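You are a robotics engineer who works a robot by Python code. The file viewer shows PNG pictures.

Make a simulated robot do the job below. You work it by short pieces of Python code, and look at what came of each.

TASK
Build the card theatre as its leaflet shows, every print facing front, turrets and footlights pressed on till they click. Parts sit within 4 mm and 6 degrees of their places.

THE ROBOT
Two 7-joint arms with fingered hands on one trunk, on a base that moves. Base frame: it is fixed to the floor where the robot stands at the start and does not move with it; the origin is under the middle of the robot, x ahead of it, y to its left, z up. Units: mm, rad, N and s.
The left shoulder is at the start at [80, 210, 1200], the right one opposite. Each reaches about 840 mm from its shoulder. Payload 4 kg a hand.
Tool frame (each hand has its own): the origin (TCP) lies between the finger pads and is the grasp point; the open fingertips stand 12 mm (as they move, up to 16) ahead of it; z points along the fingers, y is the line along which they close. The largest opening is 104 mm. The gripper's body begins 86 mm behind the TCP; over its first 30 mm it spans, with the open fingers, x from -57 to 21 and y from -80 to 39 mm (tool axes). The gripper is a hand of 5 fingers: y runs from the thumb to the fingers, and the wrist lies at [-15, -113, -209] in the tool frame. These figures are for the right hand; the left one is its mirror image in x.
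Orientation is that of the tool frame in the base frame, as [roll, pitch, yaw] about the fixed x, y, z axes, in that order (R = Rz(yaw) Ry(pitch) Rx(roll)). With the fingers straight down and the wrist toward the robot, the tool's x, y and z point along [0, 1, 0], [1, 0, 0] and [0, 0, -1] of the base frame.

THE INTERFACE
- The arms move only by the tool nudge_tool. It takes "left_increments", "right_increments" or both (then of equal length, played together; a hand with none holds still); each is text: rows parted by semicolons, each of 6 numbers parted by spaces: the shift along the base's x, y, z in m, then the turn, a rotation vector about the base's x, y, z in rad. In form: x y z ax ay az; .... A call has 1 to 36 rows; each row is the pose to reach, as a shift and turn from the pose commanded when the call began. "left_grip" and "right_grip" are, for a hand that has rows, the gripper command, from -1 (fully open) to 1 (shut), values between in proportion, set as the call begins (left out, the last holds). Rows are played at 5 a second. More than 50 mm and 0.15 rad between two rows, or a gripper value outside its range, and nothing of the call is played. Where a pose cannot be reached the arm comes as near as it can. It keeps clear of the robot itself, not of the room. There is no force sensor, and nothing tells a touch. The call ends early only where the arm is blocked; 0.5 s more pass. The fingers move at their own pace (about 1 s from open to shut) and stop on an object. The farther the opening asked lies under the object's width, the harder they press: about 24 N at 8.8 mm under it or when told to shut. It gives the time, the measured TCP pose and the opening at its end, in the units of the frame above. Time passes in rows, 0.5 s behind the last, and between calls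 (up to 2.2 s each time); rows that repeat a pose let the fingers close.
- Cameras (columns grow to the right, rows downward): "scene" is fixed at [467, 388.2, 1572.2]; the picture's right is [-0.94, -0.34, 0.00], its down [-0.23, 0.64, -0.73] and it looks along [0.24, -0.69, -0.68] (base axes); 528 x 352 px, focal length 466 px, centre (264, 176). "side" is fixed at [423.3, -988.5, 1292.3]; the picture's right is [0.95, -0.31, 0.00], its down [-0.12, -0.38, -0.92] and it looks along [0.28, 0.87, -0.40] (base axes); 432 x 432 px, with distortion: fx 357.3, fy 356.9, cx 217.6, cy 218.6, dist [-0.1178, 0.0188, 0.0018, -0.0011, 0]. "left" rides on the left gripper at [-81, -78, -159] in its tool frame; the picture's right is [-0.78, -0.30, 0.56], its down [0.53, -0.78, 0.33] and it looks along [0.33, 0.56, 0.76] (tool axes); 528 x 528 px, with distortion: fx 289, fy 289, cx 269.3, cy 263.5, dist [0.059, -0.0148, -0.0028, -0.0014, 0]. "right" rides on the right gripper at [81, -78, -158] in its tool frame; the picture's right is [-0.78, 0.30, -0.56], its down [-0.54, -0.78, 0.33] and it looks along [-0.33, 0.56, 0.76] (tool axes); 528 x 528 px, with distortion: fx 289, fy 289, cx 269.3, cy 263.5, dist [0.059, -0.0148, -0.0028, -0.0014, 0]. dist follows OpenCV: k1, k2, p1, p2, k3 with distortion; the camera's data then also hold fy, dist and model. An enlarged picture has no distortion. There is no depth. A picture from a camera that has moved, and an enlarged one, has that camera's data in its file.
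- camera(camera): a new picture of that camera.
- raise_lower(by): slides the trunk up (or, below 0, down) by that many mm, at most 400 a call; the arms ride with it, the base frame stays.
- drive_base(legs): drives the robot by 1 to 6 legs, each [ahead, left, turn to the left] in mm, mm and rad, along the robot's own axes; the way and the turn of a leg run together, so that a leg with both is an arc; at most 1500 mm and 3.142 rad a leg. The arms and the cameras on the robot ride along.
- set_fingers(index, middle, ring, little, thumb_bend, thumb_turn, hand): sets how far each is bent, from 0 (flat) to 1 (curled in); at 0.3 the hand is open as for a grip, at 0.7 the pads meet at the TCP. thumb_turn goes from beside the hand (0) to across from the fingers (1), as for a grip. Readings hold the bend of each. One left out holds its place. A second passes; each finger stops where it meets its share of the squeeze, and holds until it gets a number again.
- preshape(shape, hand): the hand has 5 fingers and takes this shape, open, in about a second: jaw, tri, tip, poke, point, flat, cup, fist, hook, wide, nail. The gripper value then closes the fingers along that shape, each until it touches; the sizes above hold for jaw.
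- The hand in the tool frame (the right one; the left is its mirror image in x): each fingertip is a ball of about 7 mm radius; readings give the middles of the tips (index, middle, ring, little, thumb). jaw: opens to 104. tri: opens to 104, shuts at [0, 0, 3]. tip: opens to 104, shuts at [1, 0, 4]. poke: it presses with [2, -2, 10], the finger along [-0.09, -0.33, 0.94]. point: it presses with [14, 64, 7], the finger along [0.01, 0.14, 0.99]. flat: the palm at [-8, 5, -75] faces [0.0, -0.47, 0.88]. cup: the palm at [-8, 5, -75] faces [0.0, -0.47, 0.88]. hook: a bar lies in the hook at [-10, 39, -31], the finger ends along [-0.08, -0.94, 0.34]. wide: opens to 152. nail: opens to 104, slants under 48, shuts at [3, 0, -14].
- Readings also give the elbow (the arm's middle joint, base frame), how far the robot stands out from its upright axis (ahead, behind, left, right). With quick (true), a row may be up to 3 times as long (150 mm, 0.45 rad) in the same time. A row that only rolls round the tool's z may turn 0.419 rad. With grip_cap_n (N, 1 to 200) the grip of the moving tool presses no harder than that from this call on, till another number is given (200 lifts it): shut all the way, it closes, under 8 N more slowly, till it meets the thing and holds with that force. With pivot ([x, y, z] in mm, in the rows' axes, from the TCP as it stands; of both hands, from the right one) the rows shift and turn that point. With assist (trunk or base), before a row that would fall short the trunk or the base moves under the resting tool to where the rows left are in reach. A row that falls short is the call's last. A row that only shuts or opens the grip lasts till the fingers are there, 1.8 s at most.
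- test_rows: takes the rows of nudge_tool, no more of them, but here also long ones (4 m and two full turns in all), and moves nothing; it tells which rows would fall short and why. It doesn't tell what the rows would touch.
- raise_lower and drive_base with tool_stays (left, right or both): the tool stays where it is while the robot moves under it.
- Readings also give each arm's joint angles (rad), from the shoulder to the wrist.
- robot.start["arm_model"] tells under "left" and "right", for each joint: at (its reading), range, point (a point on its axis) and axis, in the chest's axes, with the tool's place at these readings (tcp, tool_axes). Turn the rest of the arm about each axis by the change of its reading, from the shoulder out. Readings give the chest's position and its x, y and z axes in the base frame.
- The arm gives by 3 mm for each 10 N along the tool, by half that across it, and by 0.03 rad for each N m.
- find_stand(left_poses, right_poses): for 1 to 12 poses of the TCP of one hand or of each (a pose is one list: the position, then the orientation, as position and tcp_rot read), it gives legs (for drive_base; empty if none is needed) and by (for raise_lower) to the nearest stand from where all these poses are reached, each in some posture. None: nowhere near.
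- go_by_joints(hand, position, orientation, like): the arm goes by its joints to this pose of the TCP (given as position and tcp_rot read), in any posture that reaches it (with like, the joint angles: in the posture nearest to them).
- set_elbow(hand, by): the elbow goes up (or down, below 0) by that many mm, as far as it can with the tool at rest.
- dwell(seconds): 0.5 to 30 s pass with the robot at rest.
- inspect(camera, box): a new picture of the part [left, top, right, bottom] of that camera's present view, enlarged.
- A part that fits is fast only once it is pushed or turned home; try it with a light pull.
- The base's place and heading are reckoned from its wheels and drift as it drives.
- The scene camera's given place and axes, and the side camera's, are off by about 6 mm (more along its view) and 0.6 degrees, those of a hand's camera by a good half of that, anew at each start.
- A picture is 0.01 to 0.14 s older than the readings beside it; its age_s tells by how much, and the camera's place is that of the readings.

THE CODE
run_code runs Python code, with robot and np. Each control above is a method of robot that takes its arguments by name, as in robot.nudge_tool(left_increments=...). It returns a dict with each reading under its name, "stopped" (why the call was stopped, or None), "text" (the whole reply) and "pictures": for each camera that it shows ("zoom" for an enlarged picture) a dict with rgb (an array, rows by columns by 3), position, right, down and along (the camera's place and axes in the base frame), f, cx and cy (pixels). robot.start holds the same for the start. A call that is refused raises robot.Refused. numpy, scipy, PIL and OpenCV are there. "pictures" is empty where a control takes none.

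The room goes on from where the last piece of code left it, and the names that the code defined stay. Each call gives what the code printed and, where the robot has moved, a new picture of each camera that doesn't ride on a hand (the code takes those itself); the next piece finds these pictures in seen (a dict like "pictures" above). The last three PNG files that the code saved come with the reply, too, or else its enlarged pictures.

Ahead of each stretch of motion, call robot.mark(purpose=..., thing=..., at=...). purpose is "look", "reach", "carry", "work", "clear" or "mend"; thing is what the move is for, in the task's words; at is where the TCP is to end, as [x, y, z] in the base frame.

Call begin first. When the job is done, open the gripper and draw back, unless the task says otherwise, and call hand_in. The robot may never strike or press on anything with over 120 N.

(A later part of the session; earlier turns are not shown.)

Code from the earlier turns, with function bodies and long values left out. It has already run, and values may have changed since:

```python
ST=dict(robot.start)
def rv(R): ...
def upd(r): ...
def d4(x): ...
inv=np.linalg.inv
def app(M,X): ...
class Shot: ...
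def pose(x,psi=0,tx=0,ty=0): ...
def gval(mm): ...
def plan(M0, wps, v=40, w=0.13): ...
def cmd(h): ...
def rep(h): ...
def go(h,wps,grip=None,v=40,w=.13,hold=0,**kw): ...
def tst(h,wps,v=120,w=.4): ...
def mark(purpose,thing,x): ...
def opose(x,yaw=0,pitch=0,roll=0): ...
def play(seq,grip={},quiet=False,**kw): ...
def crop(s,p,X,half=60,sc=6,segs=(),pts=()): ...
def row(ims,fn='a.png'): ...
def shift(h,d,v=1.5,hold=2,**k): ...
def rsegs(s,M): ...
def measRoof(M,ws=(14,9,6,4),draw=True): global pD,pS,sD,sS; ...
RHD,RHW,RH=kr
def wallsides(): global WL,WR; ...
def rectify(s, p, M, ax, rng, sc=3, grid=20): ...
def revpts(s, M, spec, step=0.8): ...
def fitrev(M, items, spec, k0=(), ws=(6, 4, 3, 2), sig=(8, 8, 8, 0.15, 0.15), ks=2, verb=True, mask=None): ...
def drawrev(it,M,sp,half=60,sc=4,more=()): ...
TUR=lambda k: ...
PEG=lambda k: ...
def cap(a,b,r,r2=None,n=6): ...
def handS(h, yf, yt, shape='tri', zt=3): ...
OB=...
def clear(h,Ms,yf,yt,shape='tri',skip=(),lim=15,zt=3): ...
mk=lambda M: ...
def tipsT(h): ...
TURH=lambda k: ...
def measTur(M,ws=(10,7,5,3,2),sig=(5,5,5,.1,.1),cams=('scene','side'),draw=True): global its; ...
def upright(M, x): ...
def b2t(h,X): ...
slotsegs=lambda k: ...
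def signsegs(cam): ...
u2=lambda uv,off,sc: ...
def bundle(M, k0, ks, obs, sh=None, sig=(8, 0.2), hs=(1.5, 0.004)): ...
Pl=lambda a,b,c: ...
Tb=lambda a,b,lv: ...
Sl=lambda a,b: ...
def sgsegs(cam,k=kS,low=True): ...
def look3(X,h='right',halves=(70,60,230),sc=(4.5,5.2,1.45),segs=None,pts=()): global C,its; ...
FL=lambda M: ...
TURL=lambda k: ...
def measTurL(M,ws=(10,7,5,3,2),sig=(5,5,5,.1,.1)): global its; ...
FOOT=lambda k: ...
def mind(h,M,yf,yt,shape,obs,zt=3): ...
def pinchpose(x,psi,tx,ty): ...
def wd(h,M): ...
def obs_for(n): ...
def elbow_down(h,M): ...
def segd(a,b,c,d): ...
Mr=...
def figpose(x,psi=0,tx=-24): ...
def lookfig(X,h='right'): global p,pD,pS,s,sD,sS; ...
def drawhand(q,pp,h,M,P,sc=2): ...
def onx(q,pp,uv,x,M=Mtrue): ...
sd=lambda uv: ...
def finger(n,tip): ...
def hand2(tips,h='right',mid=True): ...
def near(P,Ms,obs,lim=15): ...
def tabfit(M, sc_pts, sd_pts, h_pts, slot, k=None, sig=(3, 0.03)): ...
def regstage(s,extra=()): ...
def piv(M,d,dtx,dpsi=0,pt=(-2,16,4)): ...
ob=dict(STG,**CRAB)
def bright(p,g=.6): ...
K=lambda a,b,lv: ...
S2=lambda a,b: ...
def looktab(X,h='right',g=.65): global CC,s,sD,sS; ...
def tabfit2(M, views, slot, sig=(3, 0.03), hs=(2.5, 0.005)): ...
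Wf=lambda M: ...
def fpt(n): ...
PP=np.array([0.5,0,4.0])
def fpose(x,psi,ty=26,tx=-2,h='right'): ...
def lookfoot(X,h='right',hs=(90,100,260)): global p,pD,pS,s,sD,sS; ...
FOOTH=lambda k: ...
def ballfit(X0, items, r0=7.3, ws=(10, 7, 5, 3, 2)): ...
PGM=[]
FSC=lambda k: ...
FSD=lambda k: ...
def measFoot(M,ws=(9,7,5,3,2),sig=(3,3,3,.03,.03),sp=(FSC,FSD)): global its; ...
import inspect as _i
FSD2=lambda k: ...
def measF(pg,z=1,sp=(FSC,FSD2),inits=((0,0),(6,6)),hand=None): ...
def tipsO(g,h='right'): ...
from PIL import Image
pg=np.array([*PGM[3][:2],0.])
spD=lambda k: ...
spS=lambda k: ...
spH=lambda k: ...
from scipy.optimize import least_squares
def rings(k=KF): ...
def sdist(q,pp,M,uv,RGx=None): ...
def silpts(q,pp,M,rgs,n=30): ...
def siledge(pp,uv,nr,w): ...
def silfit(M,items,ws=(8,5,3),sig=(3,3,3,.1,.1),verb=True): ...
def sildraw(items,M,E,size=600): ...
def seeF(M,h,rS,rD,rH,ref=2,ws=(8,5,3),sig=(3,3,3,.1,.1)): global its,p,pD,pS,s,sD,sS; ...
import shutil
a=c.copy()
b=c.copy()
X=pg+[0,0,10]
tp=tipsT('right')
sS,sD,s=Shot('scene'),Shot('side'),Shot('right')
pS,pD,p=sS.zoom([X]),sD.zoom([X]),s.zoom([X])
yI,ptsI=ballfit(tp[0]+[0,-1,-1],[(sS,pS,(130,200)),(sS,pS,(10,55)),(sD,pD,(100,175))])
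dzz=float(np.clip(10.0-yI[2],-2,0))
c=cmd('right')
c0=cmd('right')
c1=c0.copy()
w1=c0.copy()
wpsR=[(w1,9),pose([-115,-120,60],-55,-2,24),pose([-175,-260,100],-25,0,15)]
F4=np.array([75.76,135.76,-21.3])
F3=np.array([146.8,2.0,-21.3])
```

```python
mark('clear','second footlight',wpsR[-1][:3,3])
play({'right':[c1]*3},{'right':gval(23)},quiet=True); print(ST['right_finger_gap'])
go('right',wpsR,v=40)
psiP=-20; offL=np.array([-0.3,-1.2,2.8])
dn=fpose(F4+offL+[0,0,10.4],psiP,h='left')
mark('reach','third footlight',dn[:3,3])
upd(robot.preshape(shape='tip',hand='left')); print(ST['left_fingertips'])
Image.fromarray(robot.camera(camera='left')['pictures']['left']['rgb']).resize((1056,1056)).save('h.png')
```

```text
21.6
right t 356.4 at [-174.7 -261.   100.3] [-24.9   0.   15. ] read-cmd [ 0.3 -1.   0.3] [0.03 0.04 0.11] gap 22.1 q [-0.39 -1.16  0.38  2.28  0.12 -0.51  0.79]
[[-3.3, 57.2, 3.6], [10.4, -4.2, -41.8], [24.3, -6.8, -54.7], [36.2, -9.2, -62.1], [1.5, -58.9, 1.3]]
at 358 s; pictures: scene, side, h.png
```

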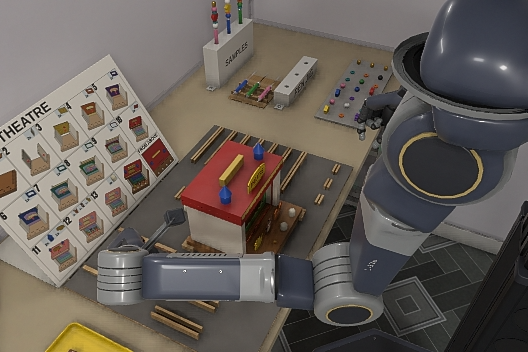

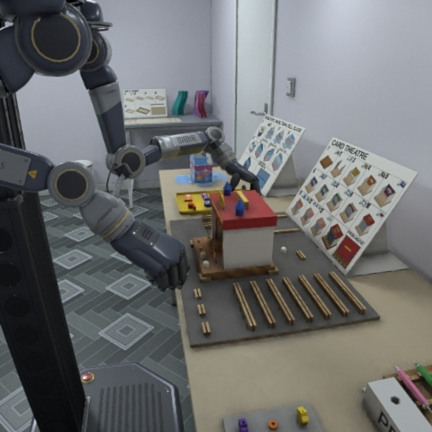

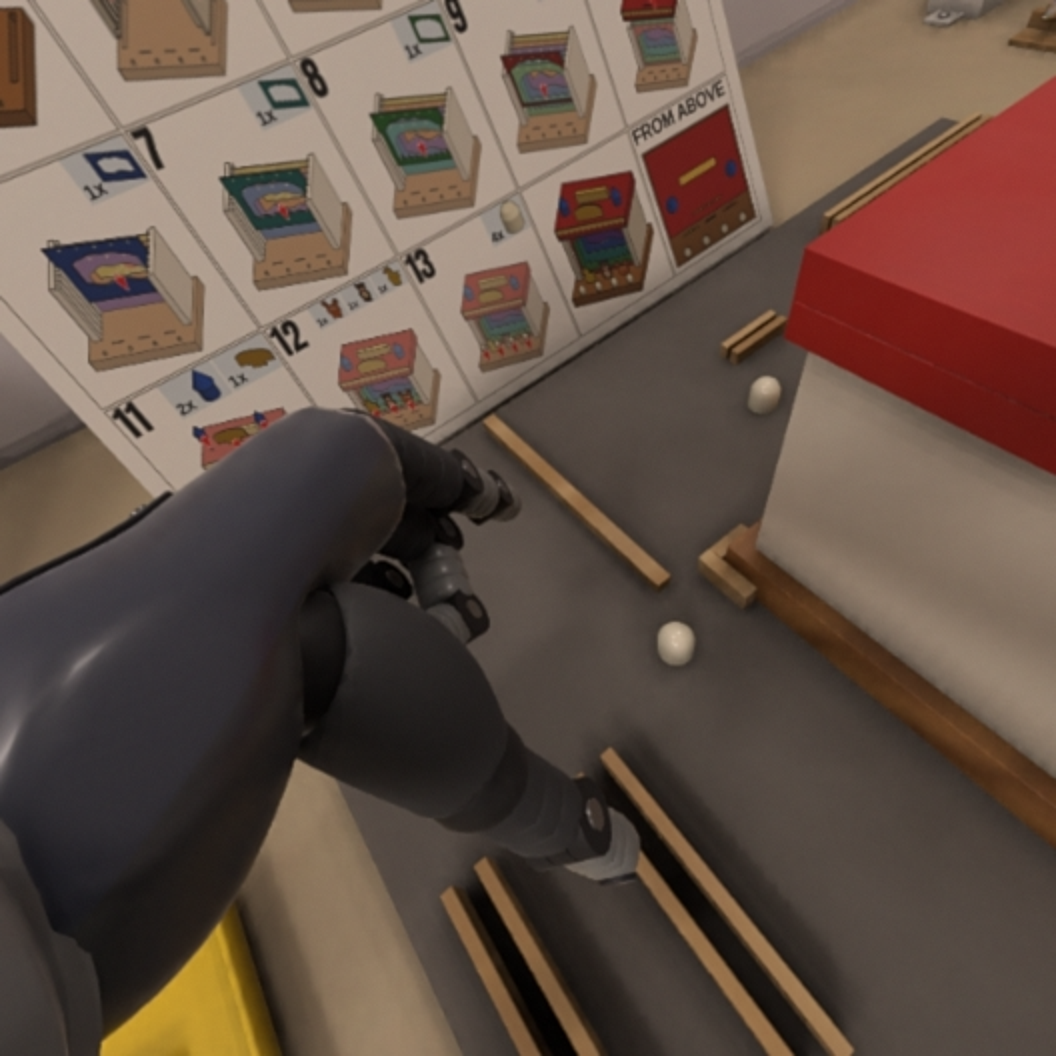

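```python
s=Shot('left'); pa=s.zoom([F4+[0,0,7]]); pb=s.zoom([F3+[0,0,7]])
MH,_=silfit(opose(F4),[(s,pa,[(0,356)],1.5)],ws=(25,12,5,3),sig=(5,5,.05,.001,.001))
MH3,_=silfit(opose(F3),[(s,pb,[(0,356)],1.5)],ws=(25,12,5,3),sig=(5,5,.05,.001,.001))
s.M[:3,3]+=F4-MH[:3,3]
p=s.zoom([(40,180,-10),(110,90,-10),(130,150,-15)],m=15); s.draw(p,[],'a.png',2,pts=[F4,(89.5,94.3,0)])
p2=s.zoom([(100,120,-15),(230,125,-15),(147,0,-15),(185,-50,-15)],m=15); s.draw(p2,[],'b.png',2,pts=[F3])
```

```text
sil pos [ 76.27 134.42 -21.29] tilt [-0. -0.] sd [0.03 0.03 0.05] [0.1 0.1] rms [0.31] [90]
sil pos [147.58   1.31 -21.3 ] tilt [-0. -0.] sd [0.04 0.06 0.05] [0.1 0.1] rms [0.66] [90]
at 358 s; pictures: a.png, b.png
```

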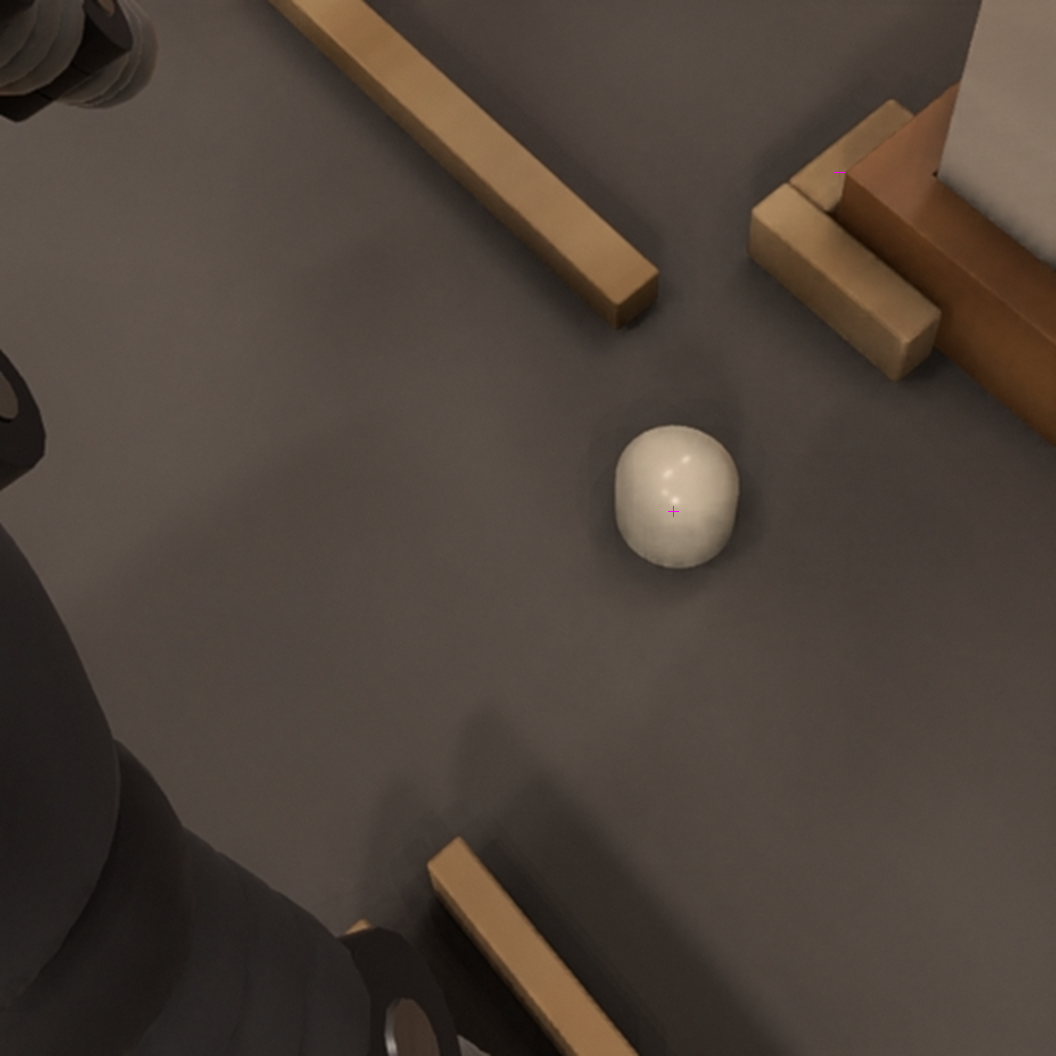

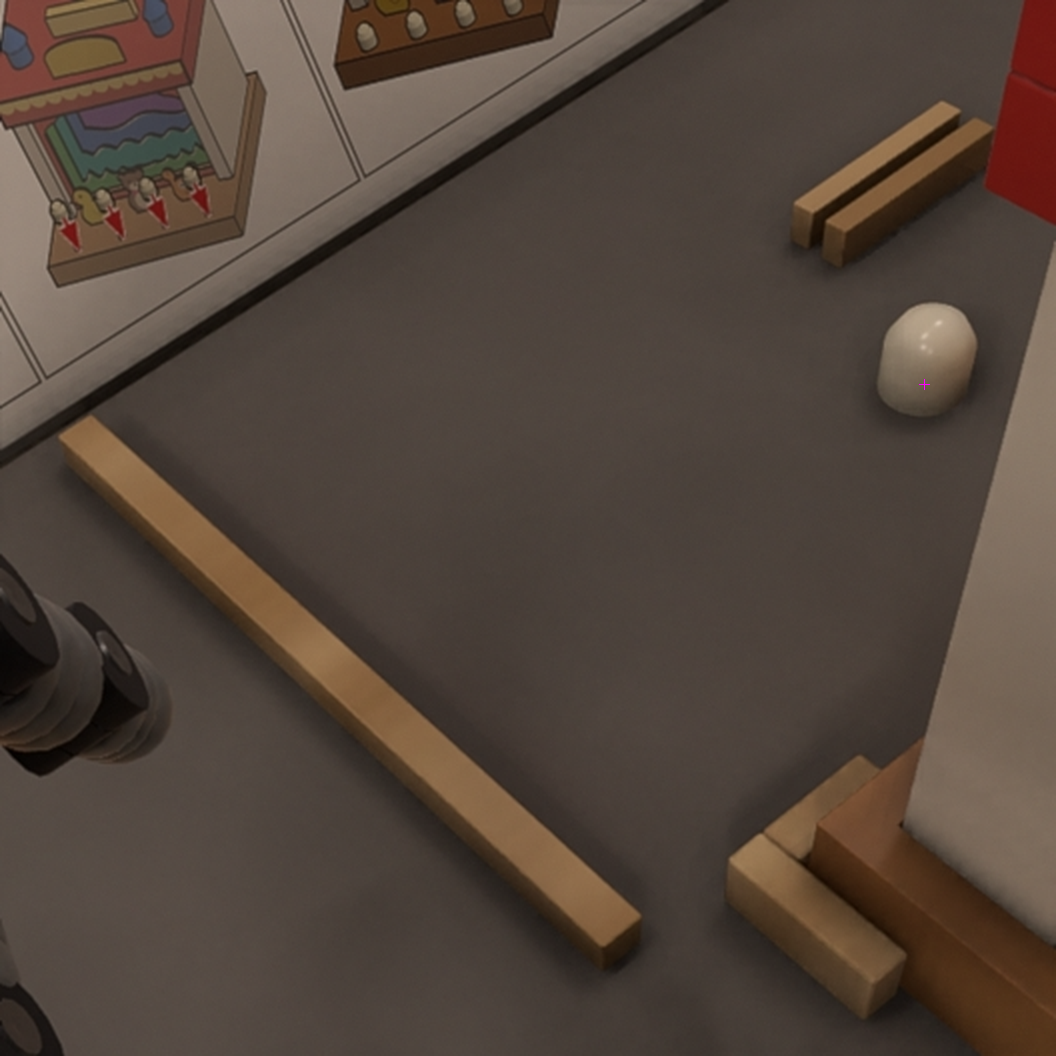

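```python
def corner(pp,bot,top):
    B=s.on(pp,bot,2,-21.3); o,d=s.ray(pp,top); t=((B[:2]-o[:2])@d[:2])/(d[:2]@d[:2]); return B.round(1),round(float((o+d*t)[2]),1)
print('strip',corner(p,(619,328),(617,305)),corner(p,(657,300),(659,271)))
print('strip far',s.on(p2,(60,437),2,-14).round(1),s.on(p2,(92,415),2,-14).round(1))
print('bracket',corner(p,(897,379),(902,345)),corner(p,(750,254),(752,210)))
print('rack',s.on(p,(428,866),2,-3).round(1),s.on(p,(459,838),2,-3).round(1))
print('signst',corner(p2,(841,267),(843,232)),corner(p2,(810,249),(811,213)),s.on(p2,(992,127),2,-12).round(1))
print('leaflet foot',s.on(p2,(0,466),2,-21.3).round(1),s.on(p2,(728,0),2,-21.3).round(1))
```

```text
strip (array([ 99.7, 122.6, -21.3]), -14.7) (array([ 99.4, 115.8, -21.3]), -13.2)
strip far [243.2 122.9 -14. ] [243.5 115.4 -14. ]
bracket (array([ 70.4, 101.1, -21.3]), -11.9) (array([ 96.2, 101.5, -21.3]), -9.6)
rack [ 58.4 190.1  -3. ] [ 58.5 185.6  -3. ]
signst (array([177.7, -10.9, -21.3]), -13.2) (array([185.3, -10.8, -21.3]), -12.9) [177.4 -48.8 -12. ]
leaflet foot [252.8 132.8 -21.3] [252.1 -57.5 -21.3]
at 358 s; pictures: none, as the robot has not moved
```

```python
ob['strip']=((99.4,115.5,-21.3),(243.5,123,-13.5)); ob['brBL']=((70,70,-21.3),(97,102,-9)); ob['rackL']=((-75,185,-21.3),(59,260,-3)); ob['signst']=((177,-50,-21.3),(191,-10.5,-12))
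ob['brFL']=((-98,70,-21.3),(-68,102,-9))
F3=np.array([147.0,2.4,-21.3])
ob2={k:v for k,v in ob.items() if k not in('F4','mat')}
def handL(g):
    P=hand2(tipsO(g,'left'),'left',mid=False); Q=handS('left',20,-20,'tip'); P['camera']=Q['camera']; P['wrist']=Q['wrist']; return P
for psi in (-20,-10,0,10,20,30):
    print(psi,near(handL(27),[fpose(F4+[0,0,10.2],psi,h='left')],ob2,14))
for n in (1,0):
  for psi in (45,55,65,75,85):
    print('peg',n,psi,near(handL(23),[fpose(PGM[n]+[0,0,10.2],psi,h='left')],{k:v for k,v in ob2.items() if k not in('plate','peg%d'%n)},12))
```

```text
-20 {('fingers', 'strip'): (1.4, 0)}
-10 {('fingers', 'strip'): (3.5, 0)}
0 {('fingers', 'strip'): (6.5, 0)}
10 {('fingers', 'strip'): (9.8, 0), ('curled', 'rackL'): (11.5, 0), ('camera', 'turL'): (13.9, 0)}
20 {('fingers', 'strip'): (13.2, 0), ('curled', 'rackL'): (8.2, 0), ('camera', 'turL'): (-1.4, 0)}
30 {('curled', 'rackL'): (5.3, 0), ('camera', 'turL'): (-15.1, 0)}
peg 1 45 {('fingers', 'duck'): (-3.1, 0)}
peg 1 55 {('fingers', 'duck'): (0.9, 0)}
peg 1 65 {('fingers', 'duck'): (5.0, 0), ('thumb', 'peg2'): (9.7, 0)}
peg 1 75 {('fingers', 'duck'): (9.4, 0), ('thumb', 'peg2'): (6.5, 0)}
peg 1 85 {('thumb', 'peg2'): (3.4, 0)}
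peg 0 45 {('fingers', 'duck'): (10.2, 0)}
peg 0 55 {}
peg 0 65 {}
peg 0 75 {}
peg 0 85 {}
at 358 s; pictures: none, as the robot has not moved
```

```python
psiP=0; offL=np.array([0.3,-1.3,2.0])
wps=[fpose(F4+offL+[0,8,45],-4,h='left'),(fpose(F4+offL+[0,0,30],psiP,h='left'),15),(fpose(F4+offL+[0,0,18],psiP,h='left'),8)]
Ms=plan(cmd('left'),wps,20,.13)
print(len(Ms),near(handL(60),Ms,ob2,14),near(handL(104),Ms[:3],ob2,14))
if tst('left',wps):
    go('left',wps,v=20,grip=gval(27),hold=1,grip_cap_n=12)
    X=F4+[0,0,12]; tp=tipsT('left'); print(ST['left_fingertips'])
    sS,sD,s=Shot('scene'),Shot('side'),Shot('left'); pS,pD,p=sS.zoom([X]),sD.zoom([X]),s.zoom([X],mn=130)
    row([crop(q,pp,X,hh,320/hh,pts=list(tp[[0,4]]))[0] for q,pp,hh in zip((sS,sD,s),(pS,pD,p),(100,120,260))]); print(tp[[0,4]].round(1))
```

```text
7 {('fingers', 'strip'): (10.6, 6)} {}
5 every row is in reach
left t 359.7 at [ 76.2 137.5   0.1] [  0.4  -2.  -26. ] read-cmd [ 0.2  0.8 -2. ] [-0.02  0.03  0.36] gap 27.5 q [-0.3   0.02  0.41  1.41  0.59 -0.83 -0.24]
[[-0.1, 20.2, 4.8], [8.5, -3.8, -47.2], [24.3, -6.8, -54.7], [37.1, -8.3, -62.3], [-0.2, -20.9, 2.0]]
[[ 96.4 135.4  -3.4]
 [ 55.5 136.3  -2.3]]
at 360 s; pictures: scene, side, a.png
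```

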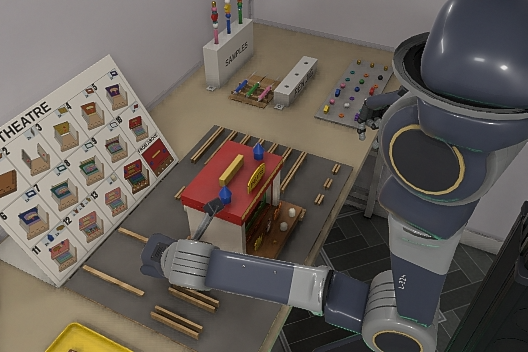

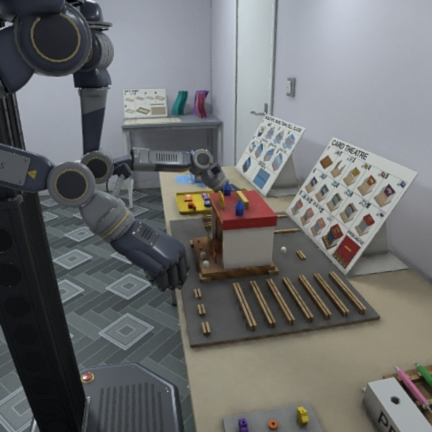

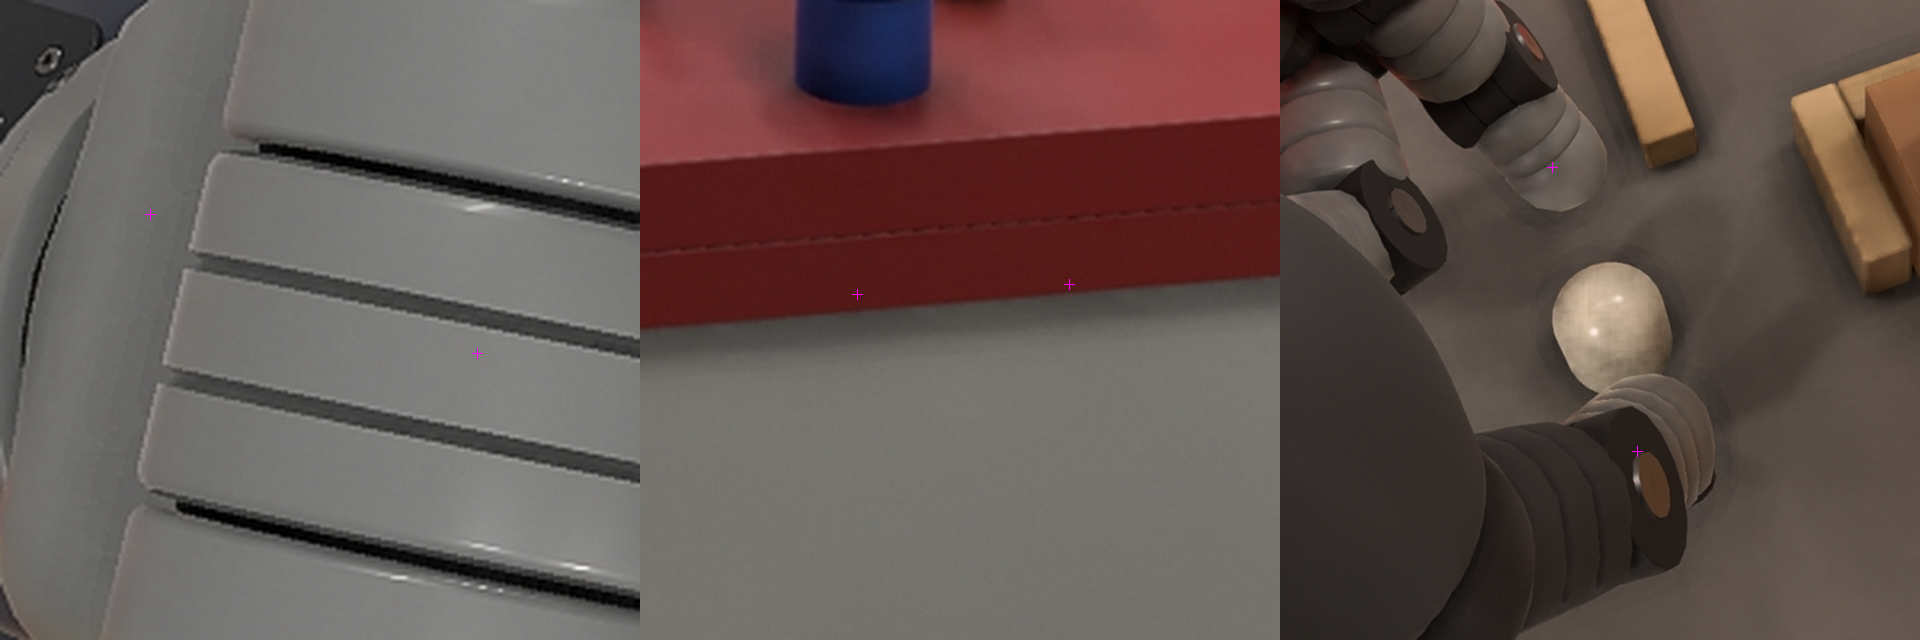

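```python
s=Shot('left'); M0_=s.M.copy(); pa=s.zoom([F4+[0,0,12]])
s.draw(s.full,[((-41.5,92,131),(86.5,92,131)),((86.5,92,131),(86.5,-90.3,131)),((-89.5,94.3,0),(89.5,94.3,0)),((99.5,122.7,-14),(243,122.9,-14)),((99.5,115.7,-14),(243,115.5,-14))],'h.png',2,pts=[F4,F3])
MH,E=silfit(opose(F4),[(s,pa,[(130,356),(0,30)],1.5)],ws=(25,12,5,3),sig=(5,5,.05,.001,.001))
MHz,E=silfit(opose(MH[:3,3]),[(s,pa,[(130,356),(0,30)],1.5)],ws=(5,3),sig=(5,5,5,.001,.001)); sildraw([(s,pa,0,0)],MHz,E)
```

```text
sil pos [ 77.09 134.74 -21.28] tilt [ 0. -0.] sd [0.04 0.02 0.05] [0.1 0.1] rms [0.44] [65]
sil pos [ 76.48 134.73 -20.02] tilt [-0. -0.] sd [0.19 0.02 0.39] [0.1 0.1] rms [0.29] [65]
at 360 s; pictures: h.png, a.png
```

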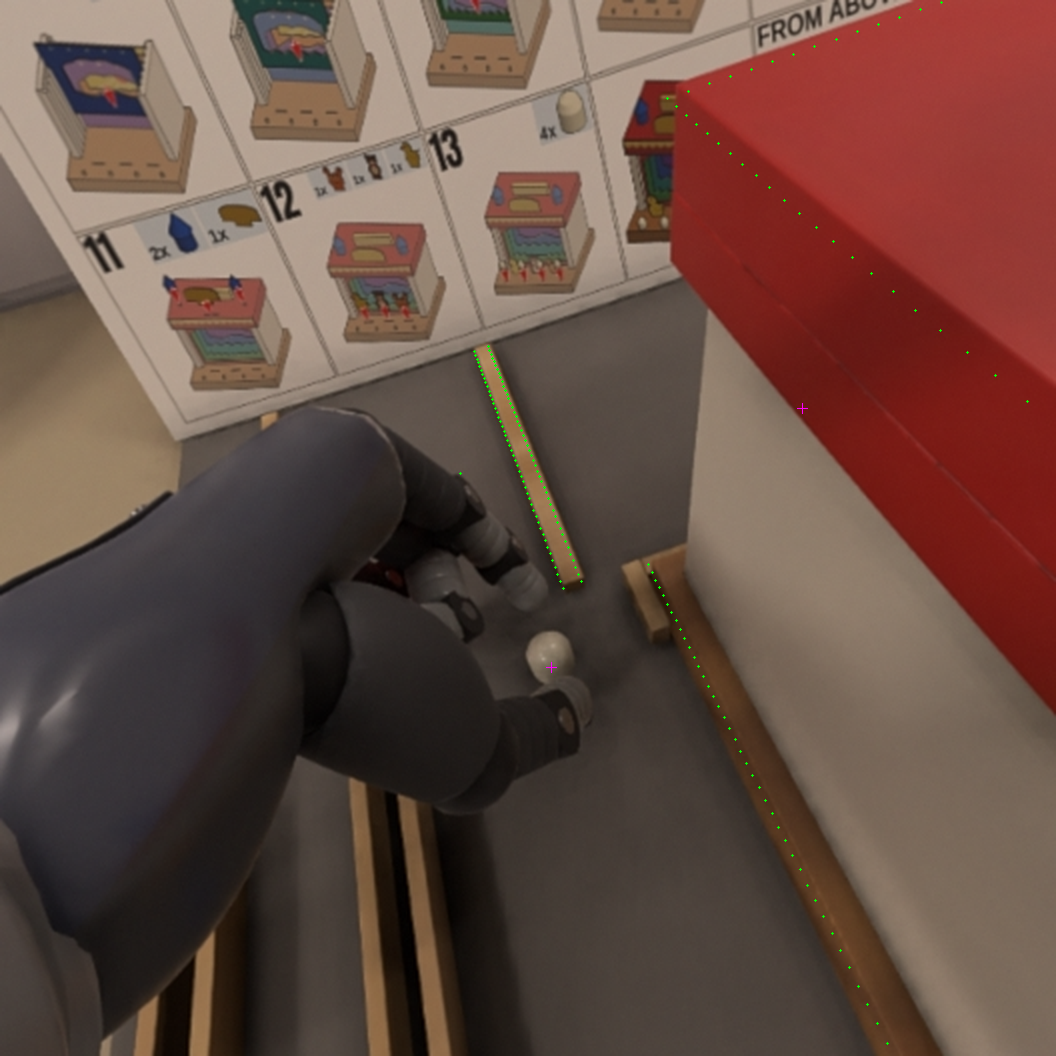

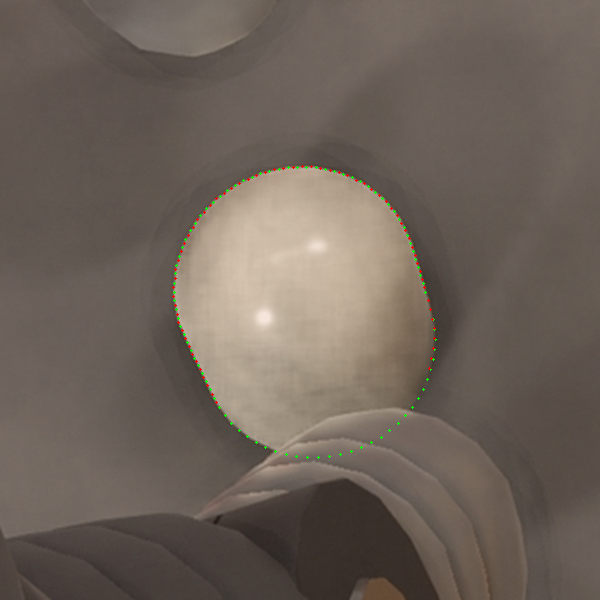

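```python
Rc=app(Mr,(RHD,RHW,0)); Rc2=app(Mr,(RHD,RHW,-RH)); print(Rc,Rc2)
pr_=s.zoom([Rc,Rc2],m=25)
s.M=M0_.copy(); uvF=s.pr(pa,MH[:3,3]+[0,0,7])
def resf(t):
    M=M0_.copy(); M[:3,3]+=t
    return np.r_[(s.pr(pa,F4+[0,0,7],M)-uvF)/2, s.pr(s.full,Rc,M)-np.array([688,81])/2]
r=least_squares(resf,np.zeros(3)); print(r.x.round(2),r.fun.round(2)); s.M[:3,3]+=r.x
s.draw(pr_,[(app(Mr,a),app(Mr,b)) for a,b in rsegs(s,Mr)],'b.png',1.2,pts=[Rc,Rc2])
tp=tipsT('left')+r.x
yI,ptsI=ballfit(tp[0],[(s,pa,(-10,140))])
print('tips',tp[[0,4]].round(1),'mid',(tp[[0,4]].mean(0)-F4).round(1))
crop(s,pa,F4+[0,0,12],250,1.4,pts=list(ptsI[0])+list(tp[[0,4]]))[0].save('a.png')
```

```text
[ 86.487  92.001 131.098] [ 86.443  92.019 106.023]
[-0.2   1.74 -1.59] [ 3.54  0.77 -4.36 -0.96]
ball [ 95.34 137.33  -2.68   7.65] - read [-0.82  0.14  2.34]
tips [[ 96.2 137.2  -5. ]
 [ 55.3 138.1  -3.9]] mid [-0.   1.9 16.9]
at 360 s; pictures: b.png, a.png
```

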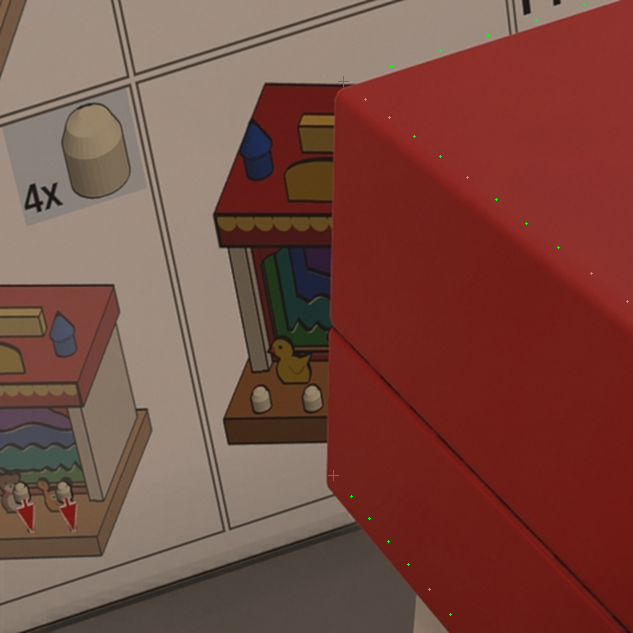

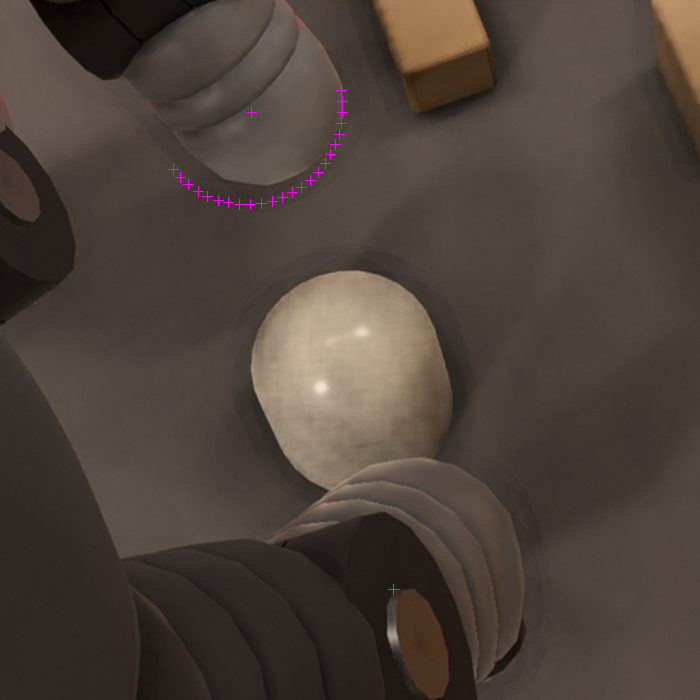

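```python
shift('left',[-0.6,-0.2,-7.4],v=4,hold=0,quiet=True)
play({'left':[cmd('left')]},{'left':1},grip_cap_n=12)
print(ST['left_fingertips'])
tp=tipsT('left'); s=Shot('left'); pa=s.zoom([F4+[0,0,12]])
MH,E=silfit(opose(F4+[1,-1,0]),[(s,pa,[(160,225),(295,370)],1.5)],ws=(20,10,5,3),sig=(5,5,.05,.001,.001)); sildraw([(s,pa,0,0)],MH,E); print(tp[[0,4]].round(1))
```

```text
left t 362.2 at [ 76.3 136.6  -5.4] [  0.4  -2.  -26. ] read-cmd [ 0.9  0.1 -0.1] [-0.02  0.03  0.36] gap 10.4 q [-0.29  0.03  0.41  1.39  0.6  -0.81 -0.26]
[[-1.2, 11.5, 4.3], [8.2, -4.0, -52.5], [25.0, -7.2, -59.7], [35.8, -8.5, -65.4], [0.2, -13.3, 1.8]]
sil pos [ 76.99 135.88 -21.28] tilt [0. 0.] sd [0.06 0.03 0.05] [0.1 0.1] rms [0.98] [36]
[[ 87.8 133.7  -8.4]
 [ 63.1 135.9  -7.6]]
at 362 s; pictures: scene, side, a.png
```

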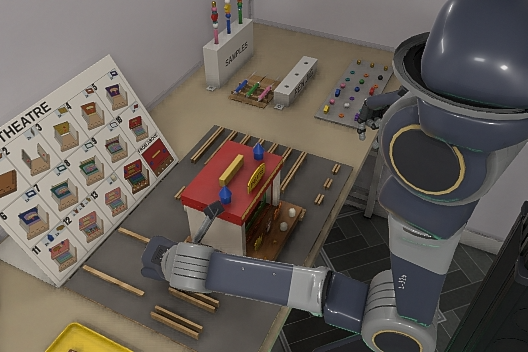

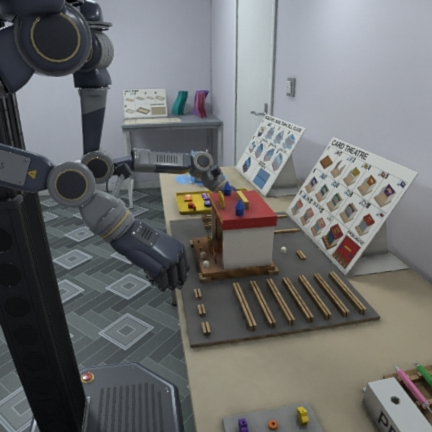

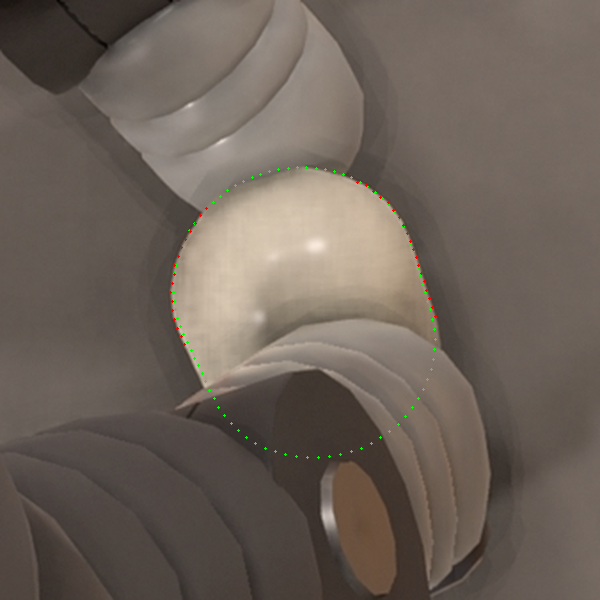

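```python
Fp=F4+[0.3,0.6,0]; RELF=inv(opose(Fp))@cmd('left'); print(RELF[:3,3])
pg=np.array([*PGM[1][:2],0.]); dy=70
ob.pop('F4',None); ob2={k:v for k,v in ob.items() if k not in('mat',)}
wps=[(opose(Fp+[0,2,20])@RELF,10),opose([50,142,22],2)@RELF,opose([-50,140,32],12)@RELF,opose([-92,100,32],35)@RELF,opose([-92,45,28],62)@RELF,opose(pg+[-4,2,19],dy)@RELF,(opose(pg+[0,0,11.5],dy)@RELF,8)]
Ms=plan(cmd('left'),wps,36,.13); print(len(Ms),near(handL(10),Ms,ob2,20))
tst('left',wps)
print(ST['left_elbow'] if 'left_elbow' in ST else [k for k in ST])
```

```text
[-0.718  0.103 15.974]
16 {('fingers', 'strip'): (12.9, 0), ('fingers', 'duck'): (7.9, 15), ('fingers', 'peg1'): (12.9, 15), ('fingers', 'bear'): (17.2, 15), ('thumb', 'peg1'): (13.3, 15), ('thumb', 'bear'): (17.9, 15), ('fingers', 'plate'): (17.6, 15), ('thumb', 'plate'): (17.3, 15), ('thumb', 'peg2'): (17.8, 15)}
8 every row is in reach
[403.3, 29.3, 1030.3]
at 362 s; pictures: scene, side
```

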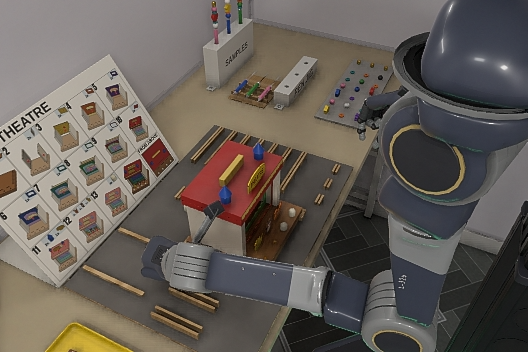

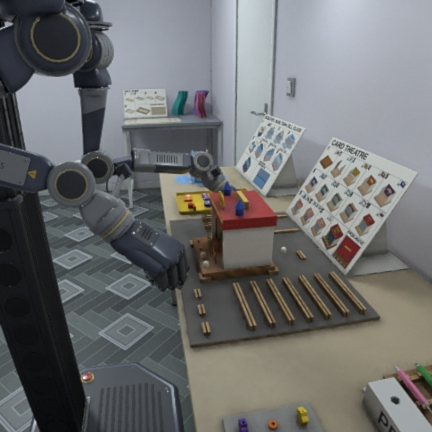

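```python
mark('carry','third footlight',(opose(pg,dy)@RELF)[:3,3])
go('left',wps,v=36,hold=2); print(ST['left_fingertips'])
X=pg+[0,0,15]; tp=tipsT('left')
sS,sD,s=Shot('scene'),Shot('side'),Shot('left'); pS,pD,p=sS.zoom([X]),sD.zoom([X]),s.zoom([X])
row([crop(q,bright(pp,.8),X,hh,320/hh,pts=list(tp[[0,4]]))[0] for q,pp,hh in zip((sS,sD,s),(pS,pD,p),(80,80,220))])
```

```text
left t 368.1 at [-74.9  22.   27. ] [ 70.1  -2.1 -26. ] read-cmd [ 1.6  0.9 -0.4] [ 0.08 -0.05  0.14] gap 7.3 q [ 0.71 -0.45 -1.39  1.49 -1.26 -1.38  2.25]
[[-1.1, 9.9, 3.8], [8.0, -2.1, -58.2], [24.9, -4.4, -64.4], [36.9, -6.1, -69.8], [-0.3, -12.8, 2.1]]
at 368 s; pictures: scene, side, a.png
```

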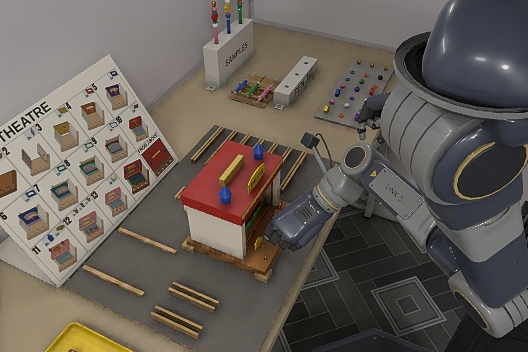

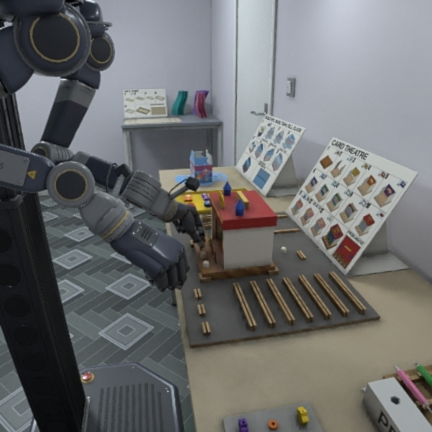

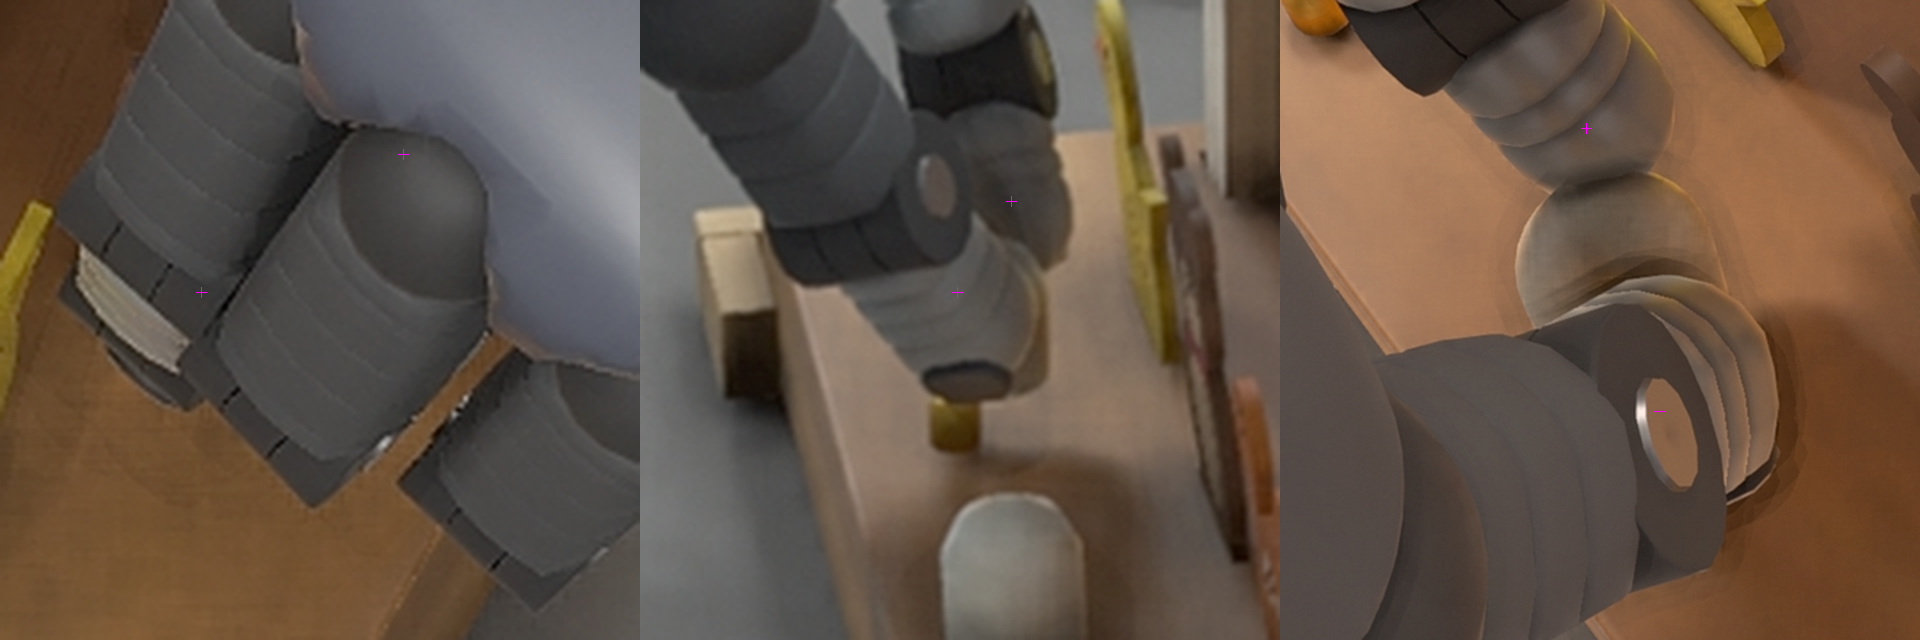

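```python
Image.fromarray(s.full['rgb']).resize((1056,1056)).save('h.png')
Mf=seeF(opose(pg+[2.3,0,10]),'left',[],[(-25,55)],[(175,235),(275,350)],ref=2,sig=(3,3,3,.06,.06))
```

```text
corr [ 0.09 -1.86 -0.05]
sil pos [-74.12  20.6   10.65] tilt [ 3.9 -2.6] sd [0.23 0.41 0.36] [2.6 1.7] rms [1.31, 0.94] [21, 35]
rel peg [ 2.01 -1.1  10.65]
at 368 s; pictures: h.png, a.png
```

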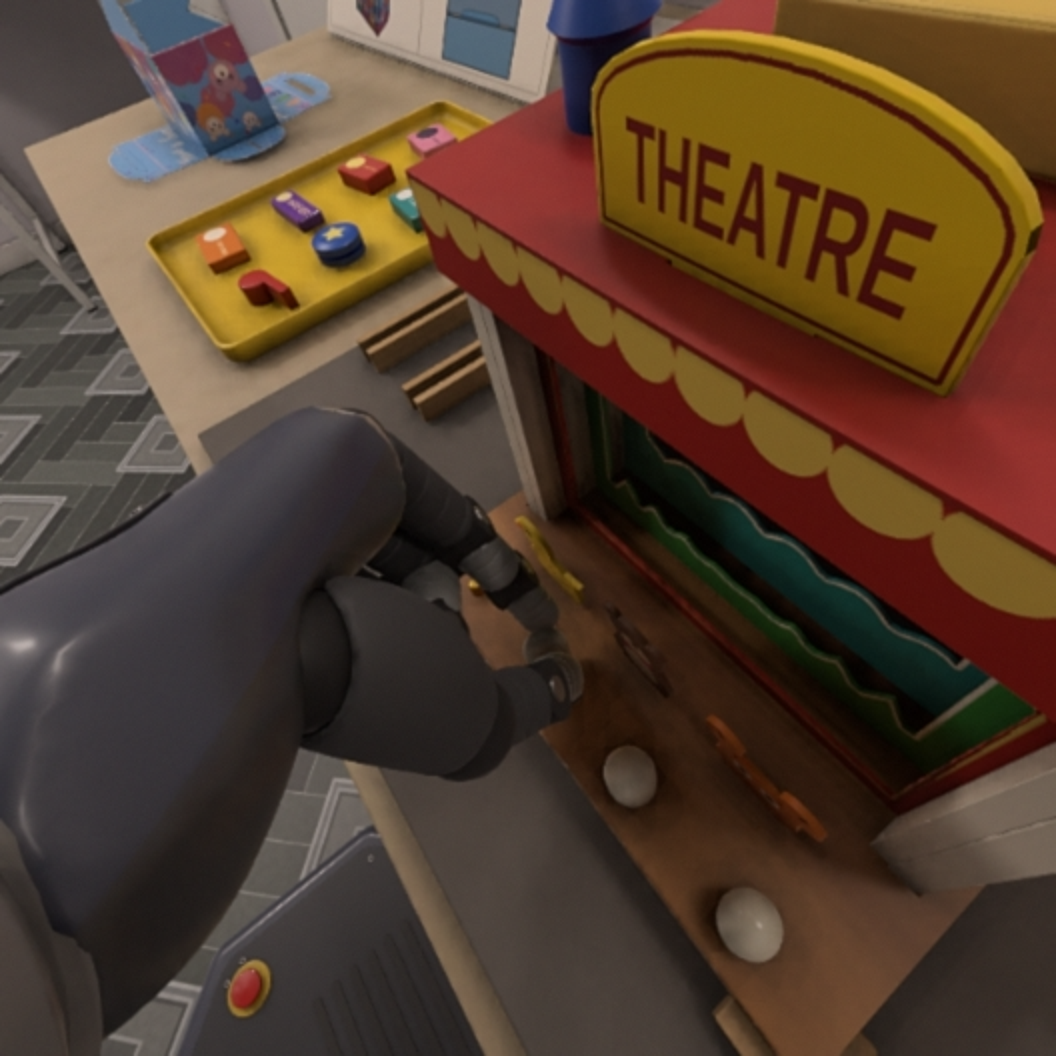

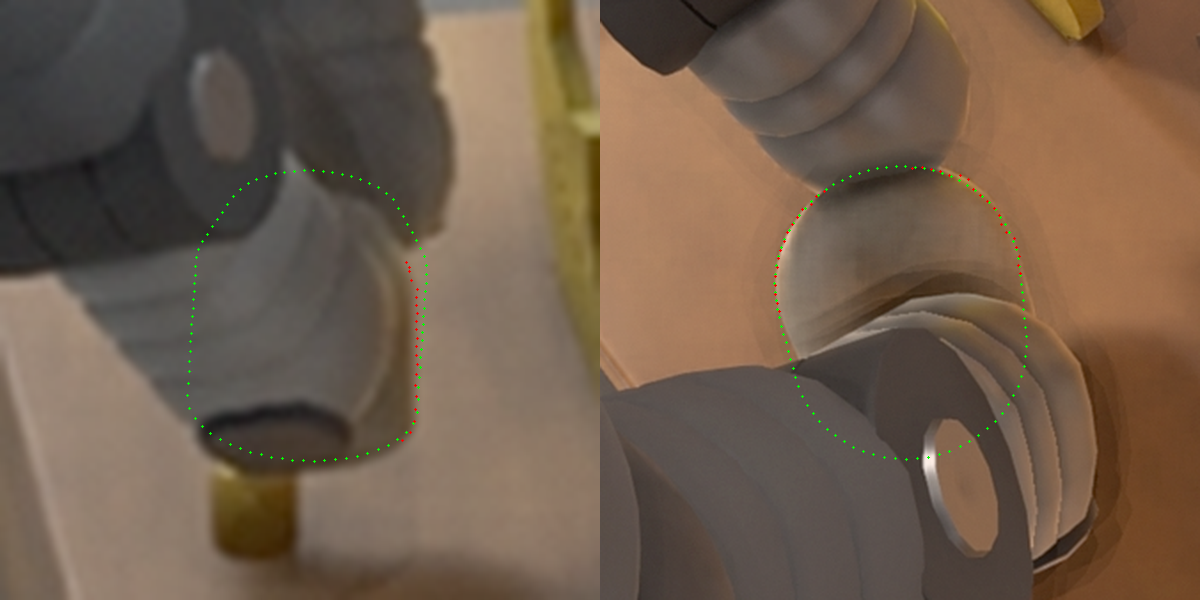

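```python
def regF(s,refs,sig=(3,.005)):
    M0=s.M.copy(); ps=[s.zoom([np.r_[R,0]+[0,0,7]]) for R in refs]; Es=[]
    for R,pp in zip(refs,ps):
        MH,E=silfit(opose(np.r_[R,0]),[(s,pp,[(0,356)],1.5)],ws=(25,12,5,3),sig=(5,5,4,.001,.001),verb=False); Es.append(E[0])
    def f(x):
        s.M=M0@d4(x); return np.concatenate([sdist(s,pp,opose(np.r_[R,0]),e)/2. for R,pp,e in zip(refs,ps,Es)]+[x[:3]/sig[0],x[3:]/sig[1]])
    r=least_squares(f,np.zeros(6),loss='soft_l1',x_scale=[1,1,1,.01,.01,.01]); f(r.x); print('cam',(s.M[:3,3]-M0[:3,3]).round(2),np.degrees(r.x[3:]).round(2),'rms',np.sqrt(np.mean(r.fun[:-6]**2)*4).round(2))
# the two seated footlights, from the side camera
sD=Shot('side'); FS={}
for n,rg in ((2,[(190,350)]),(3,[(0,356)])):
    R=np.r_[PGM[n][:2],0]; pp=sD.zoom([R+[0,0,7]]); M,E=silfit(opose(R),[(sD,pp,rg,1)],ws=(5,3),sig=(2,.2,2,.001,.1)); FS[n]=M
s=Shot('left'); p=s.zoom([pg+[0,0,17]]); pD=sD.zoom([pg+[0,0,17]])
regF(s,[PGM[2][:2]+[-.15,-.1],PGM[3][:2]+[-.15,-.1]])
its=[(sD,pD,[(-40,62)],1),(s,p,[(160,228),(288,365)],1.5)]
Mf,E=silfit(opose(pg+[2.2,-.5,9.5]),its,ws=(6,4,3),sig=(3,3,3,.05,.05)); sildraw(its,Mf,E); print(Mf[:3,3]-pg)
```

```text
sil pos [-77.2  -21.98   0.69] tilt [-0.6  0. ] sd [0.27 0.2  0.13] [0.1 1.7] rms [0.12] [41]
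sil pos [-77.11 -65.78   0.8 ] tilt [-2.  0.] sd [0.09 0.2  0.13] [0.1 0.6] rms [0.5] [90]
cam [ 3.64 -4.39 -1.  ] [-0.05 -1.09  0.79] rms 0.47
sil pos [-74.5   19.51   9.92] tilt [4.4 4.6] sd [0.2  0.31 0.24] [1.9 1.2] rms [0.89, 2.06] [26, 29]
[ 1.631 -2.188  9.922]
at 368 s; pictures: a.png
```

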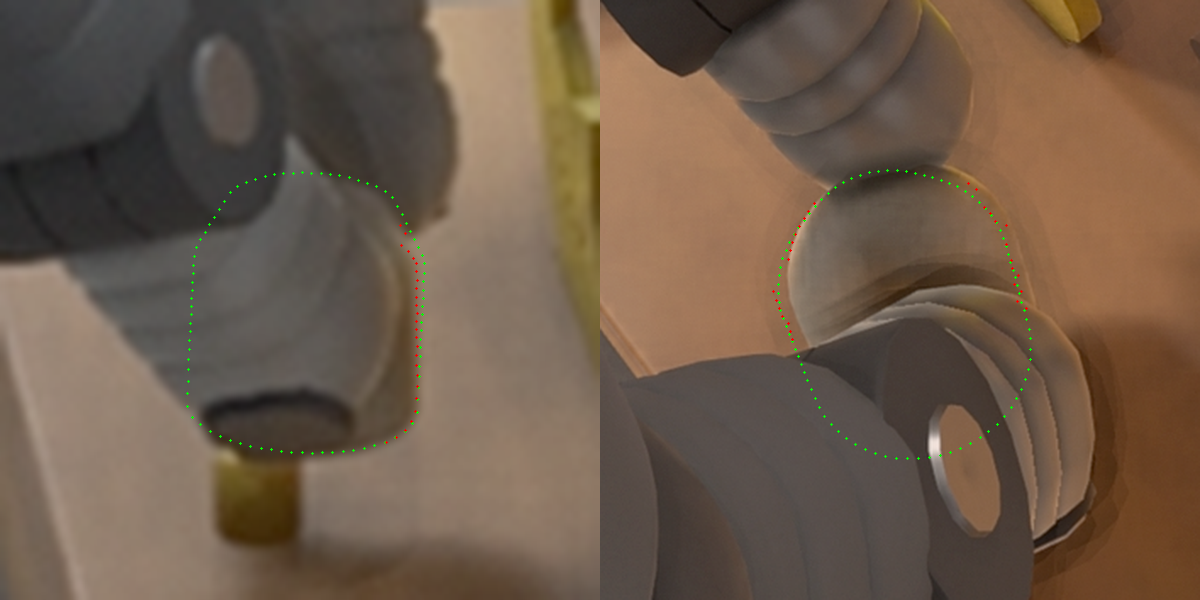

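```python
Mr_old=Mr.copy()
Mr2=measRoof(Mr,ws=(6,4,3),draw=False); print(Mr2[:3,3].round(2),Mr_old[:3,3].round(2),np.degrees(rv(Mr2[:3,:3]@Mr_old[:3,:3].T)).round(2))
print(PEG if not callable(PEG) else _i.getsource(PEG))
sS,sD=Shot('scene'),Shot('side')
pS0=sS.zoom([PGM[0]]); pD1=sD.zoom([PGM[1]]); pS3=sS.zoom([PGM[3]])
row([crop(sS,bright(pS0,.8),PGM[0],60,5,pts=[PGM[0]+[0,0,6]],segs=[((-89.5,94.3,0),(-89.5,40,0)),((-89.5,94.3,0),(-40,94.3,0))])[0],crop(sD,bright(pD1,.8),PGM[1],60,5,pts=[PGM[1]+[0,0,0]],segs=[((-89.5,94.3,0),(-89.5,-40,0))])[0],crop(sS,bright(pS3,.8),PGM[3],120,2.5,pts=[PGM[3]+[0,0,14]])[0]])
```

```text
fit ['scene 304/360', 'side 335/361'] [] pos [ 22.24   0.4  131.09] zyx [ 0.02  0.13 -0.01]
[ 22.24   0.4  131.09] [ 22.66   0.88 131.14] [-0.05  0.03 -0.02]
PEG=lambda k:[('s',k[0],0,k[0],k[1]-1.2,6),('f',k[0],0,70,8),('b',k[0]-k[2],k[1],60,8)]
at 368 s; pictures: a.png
```

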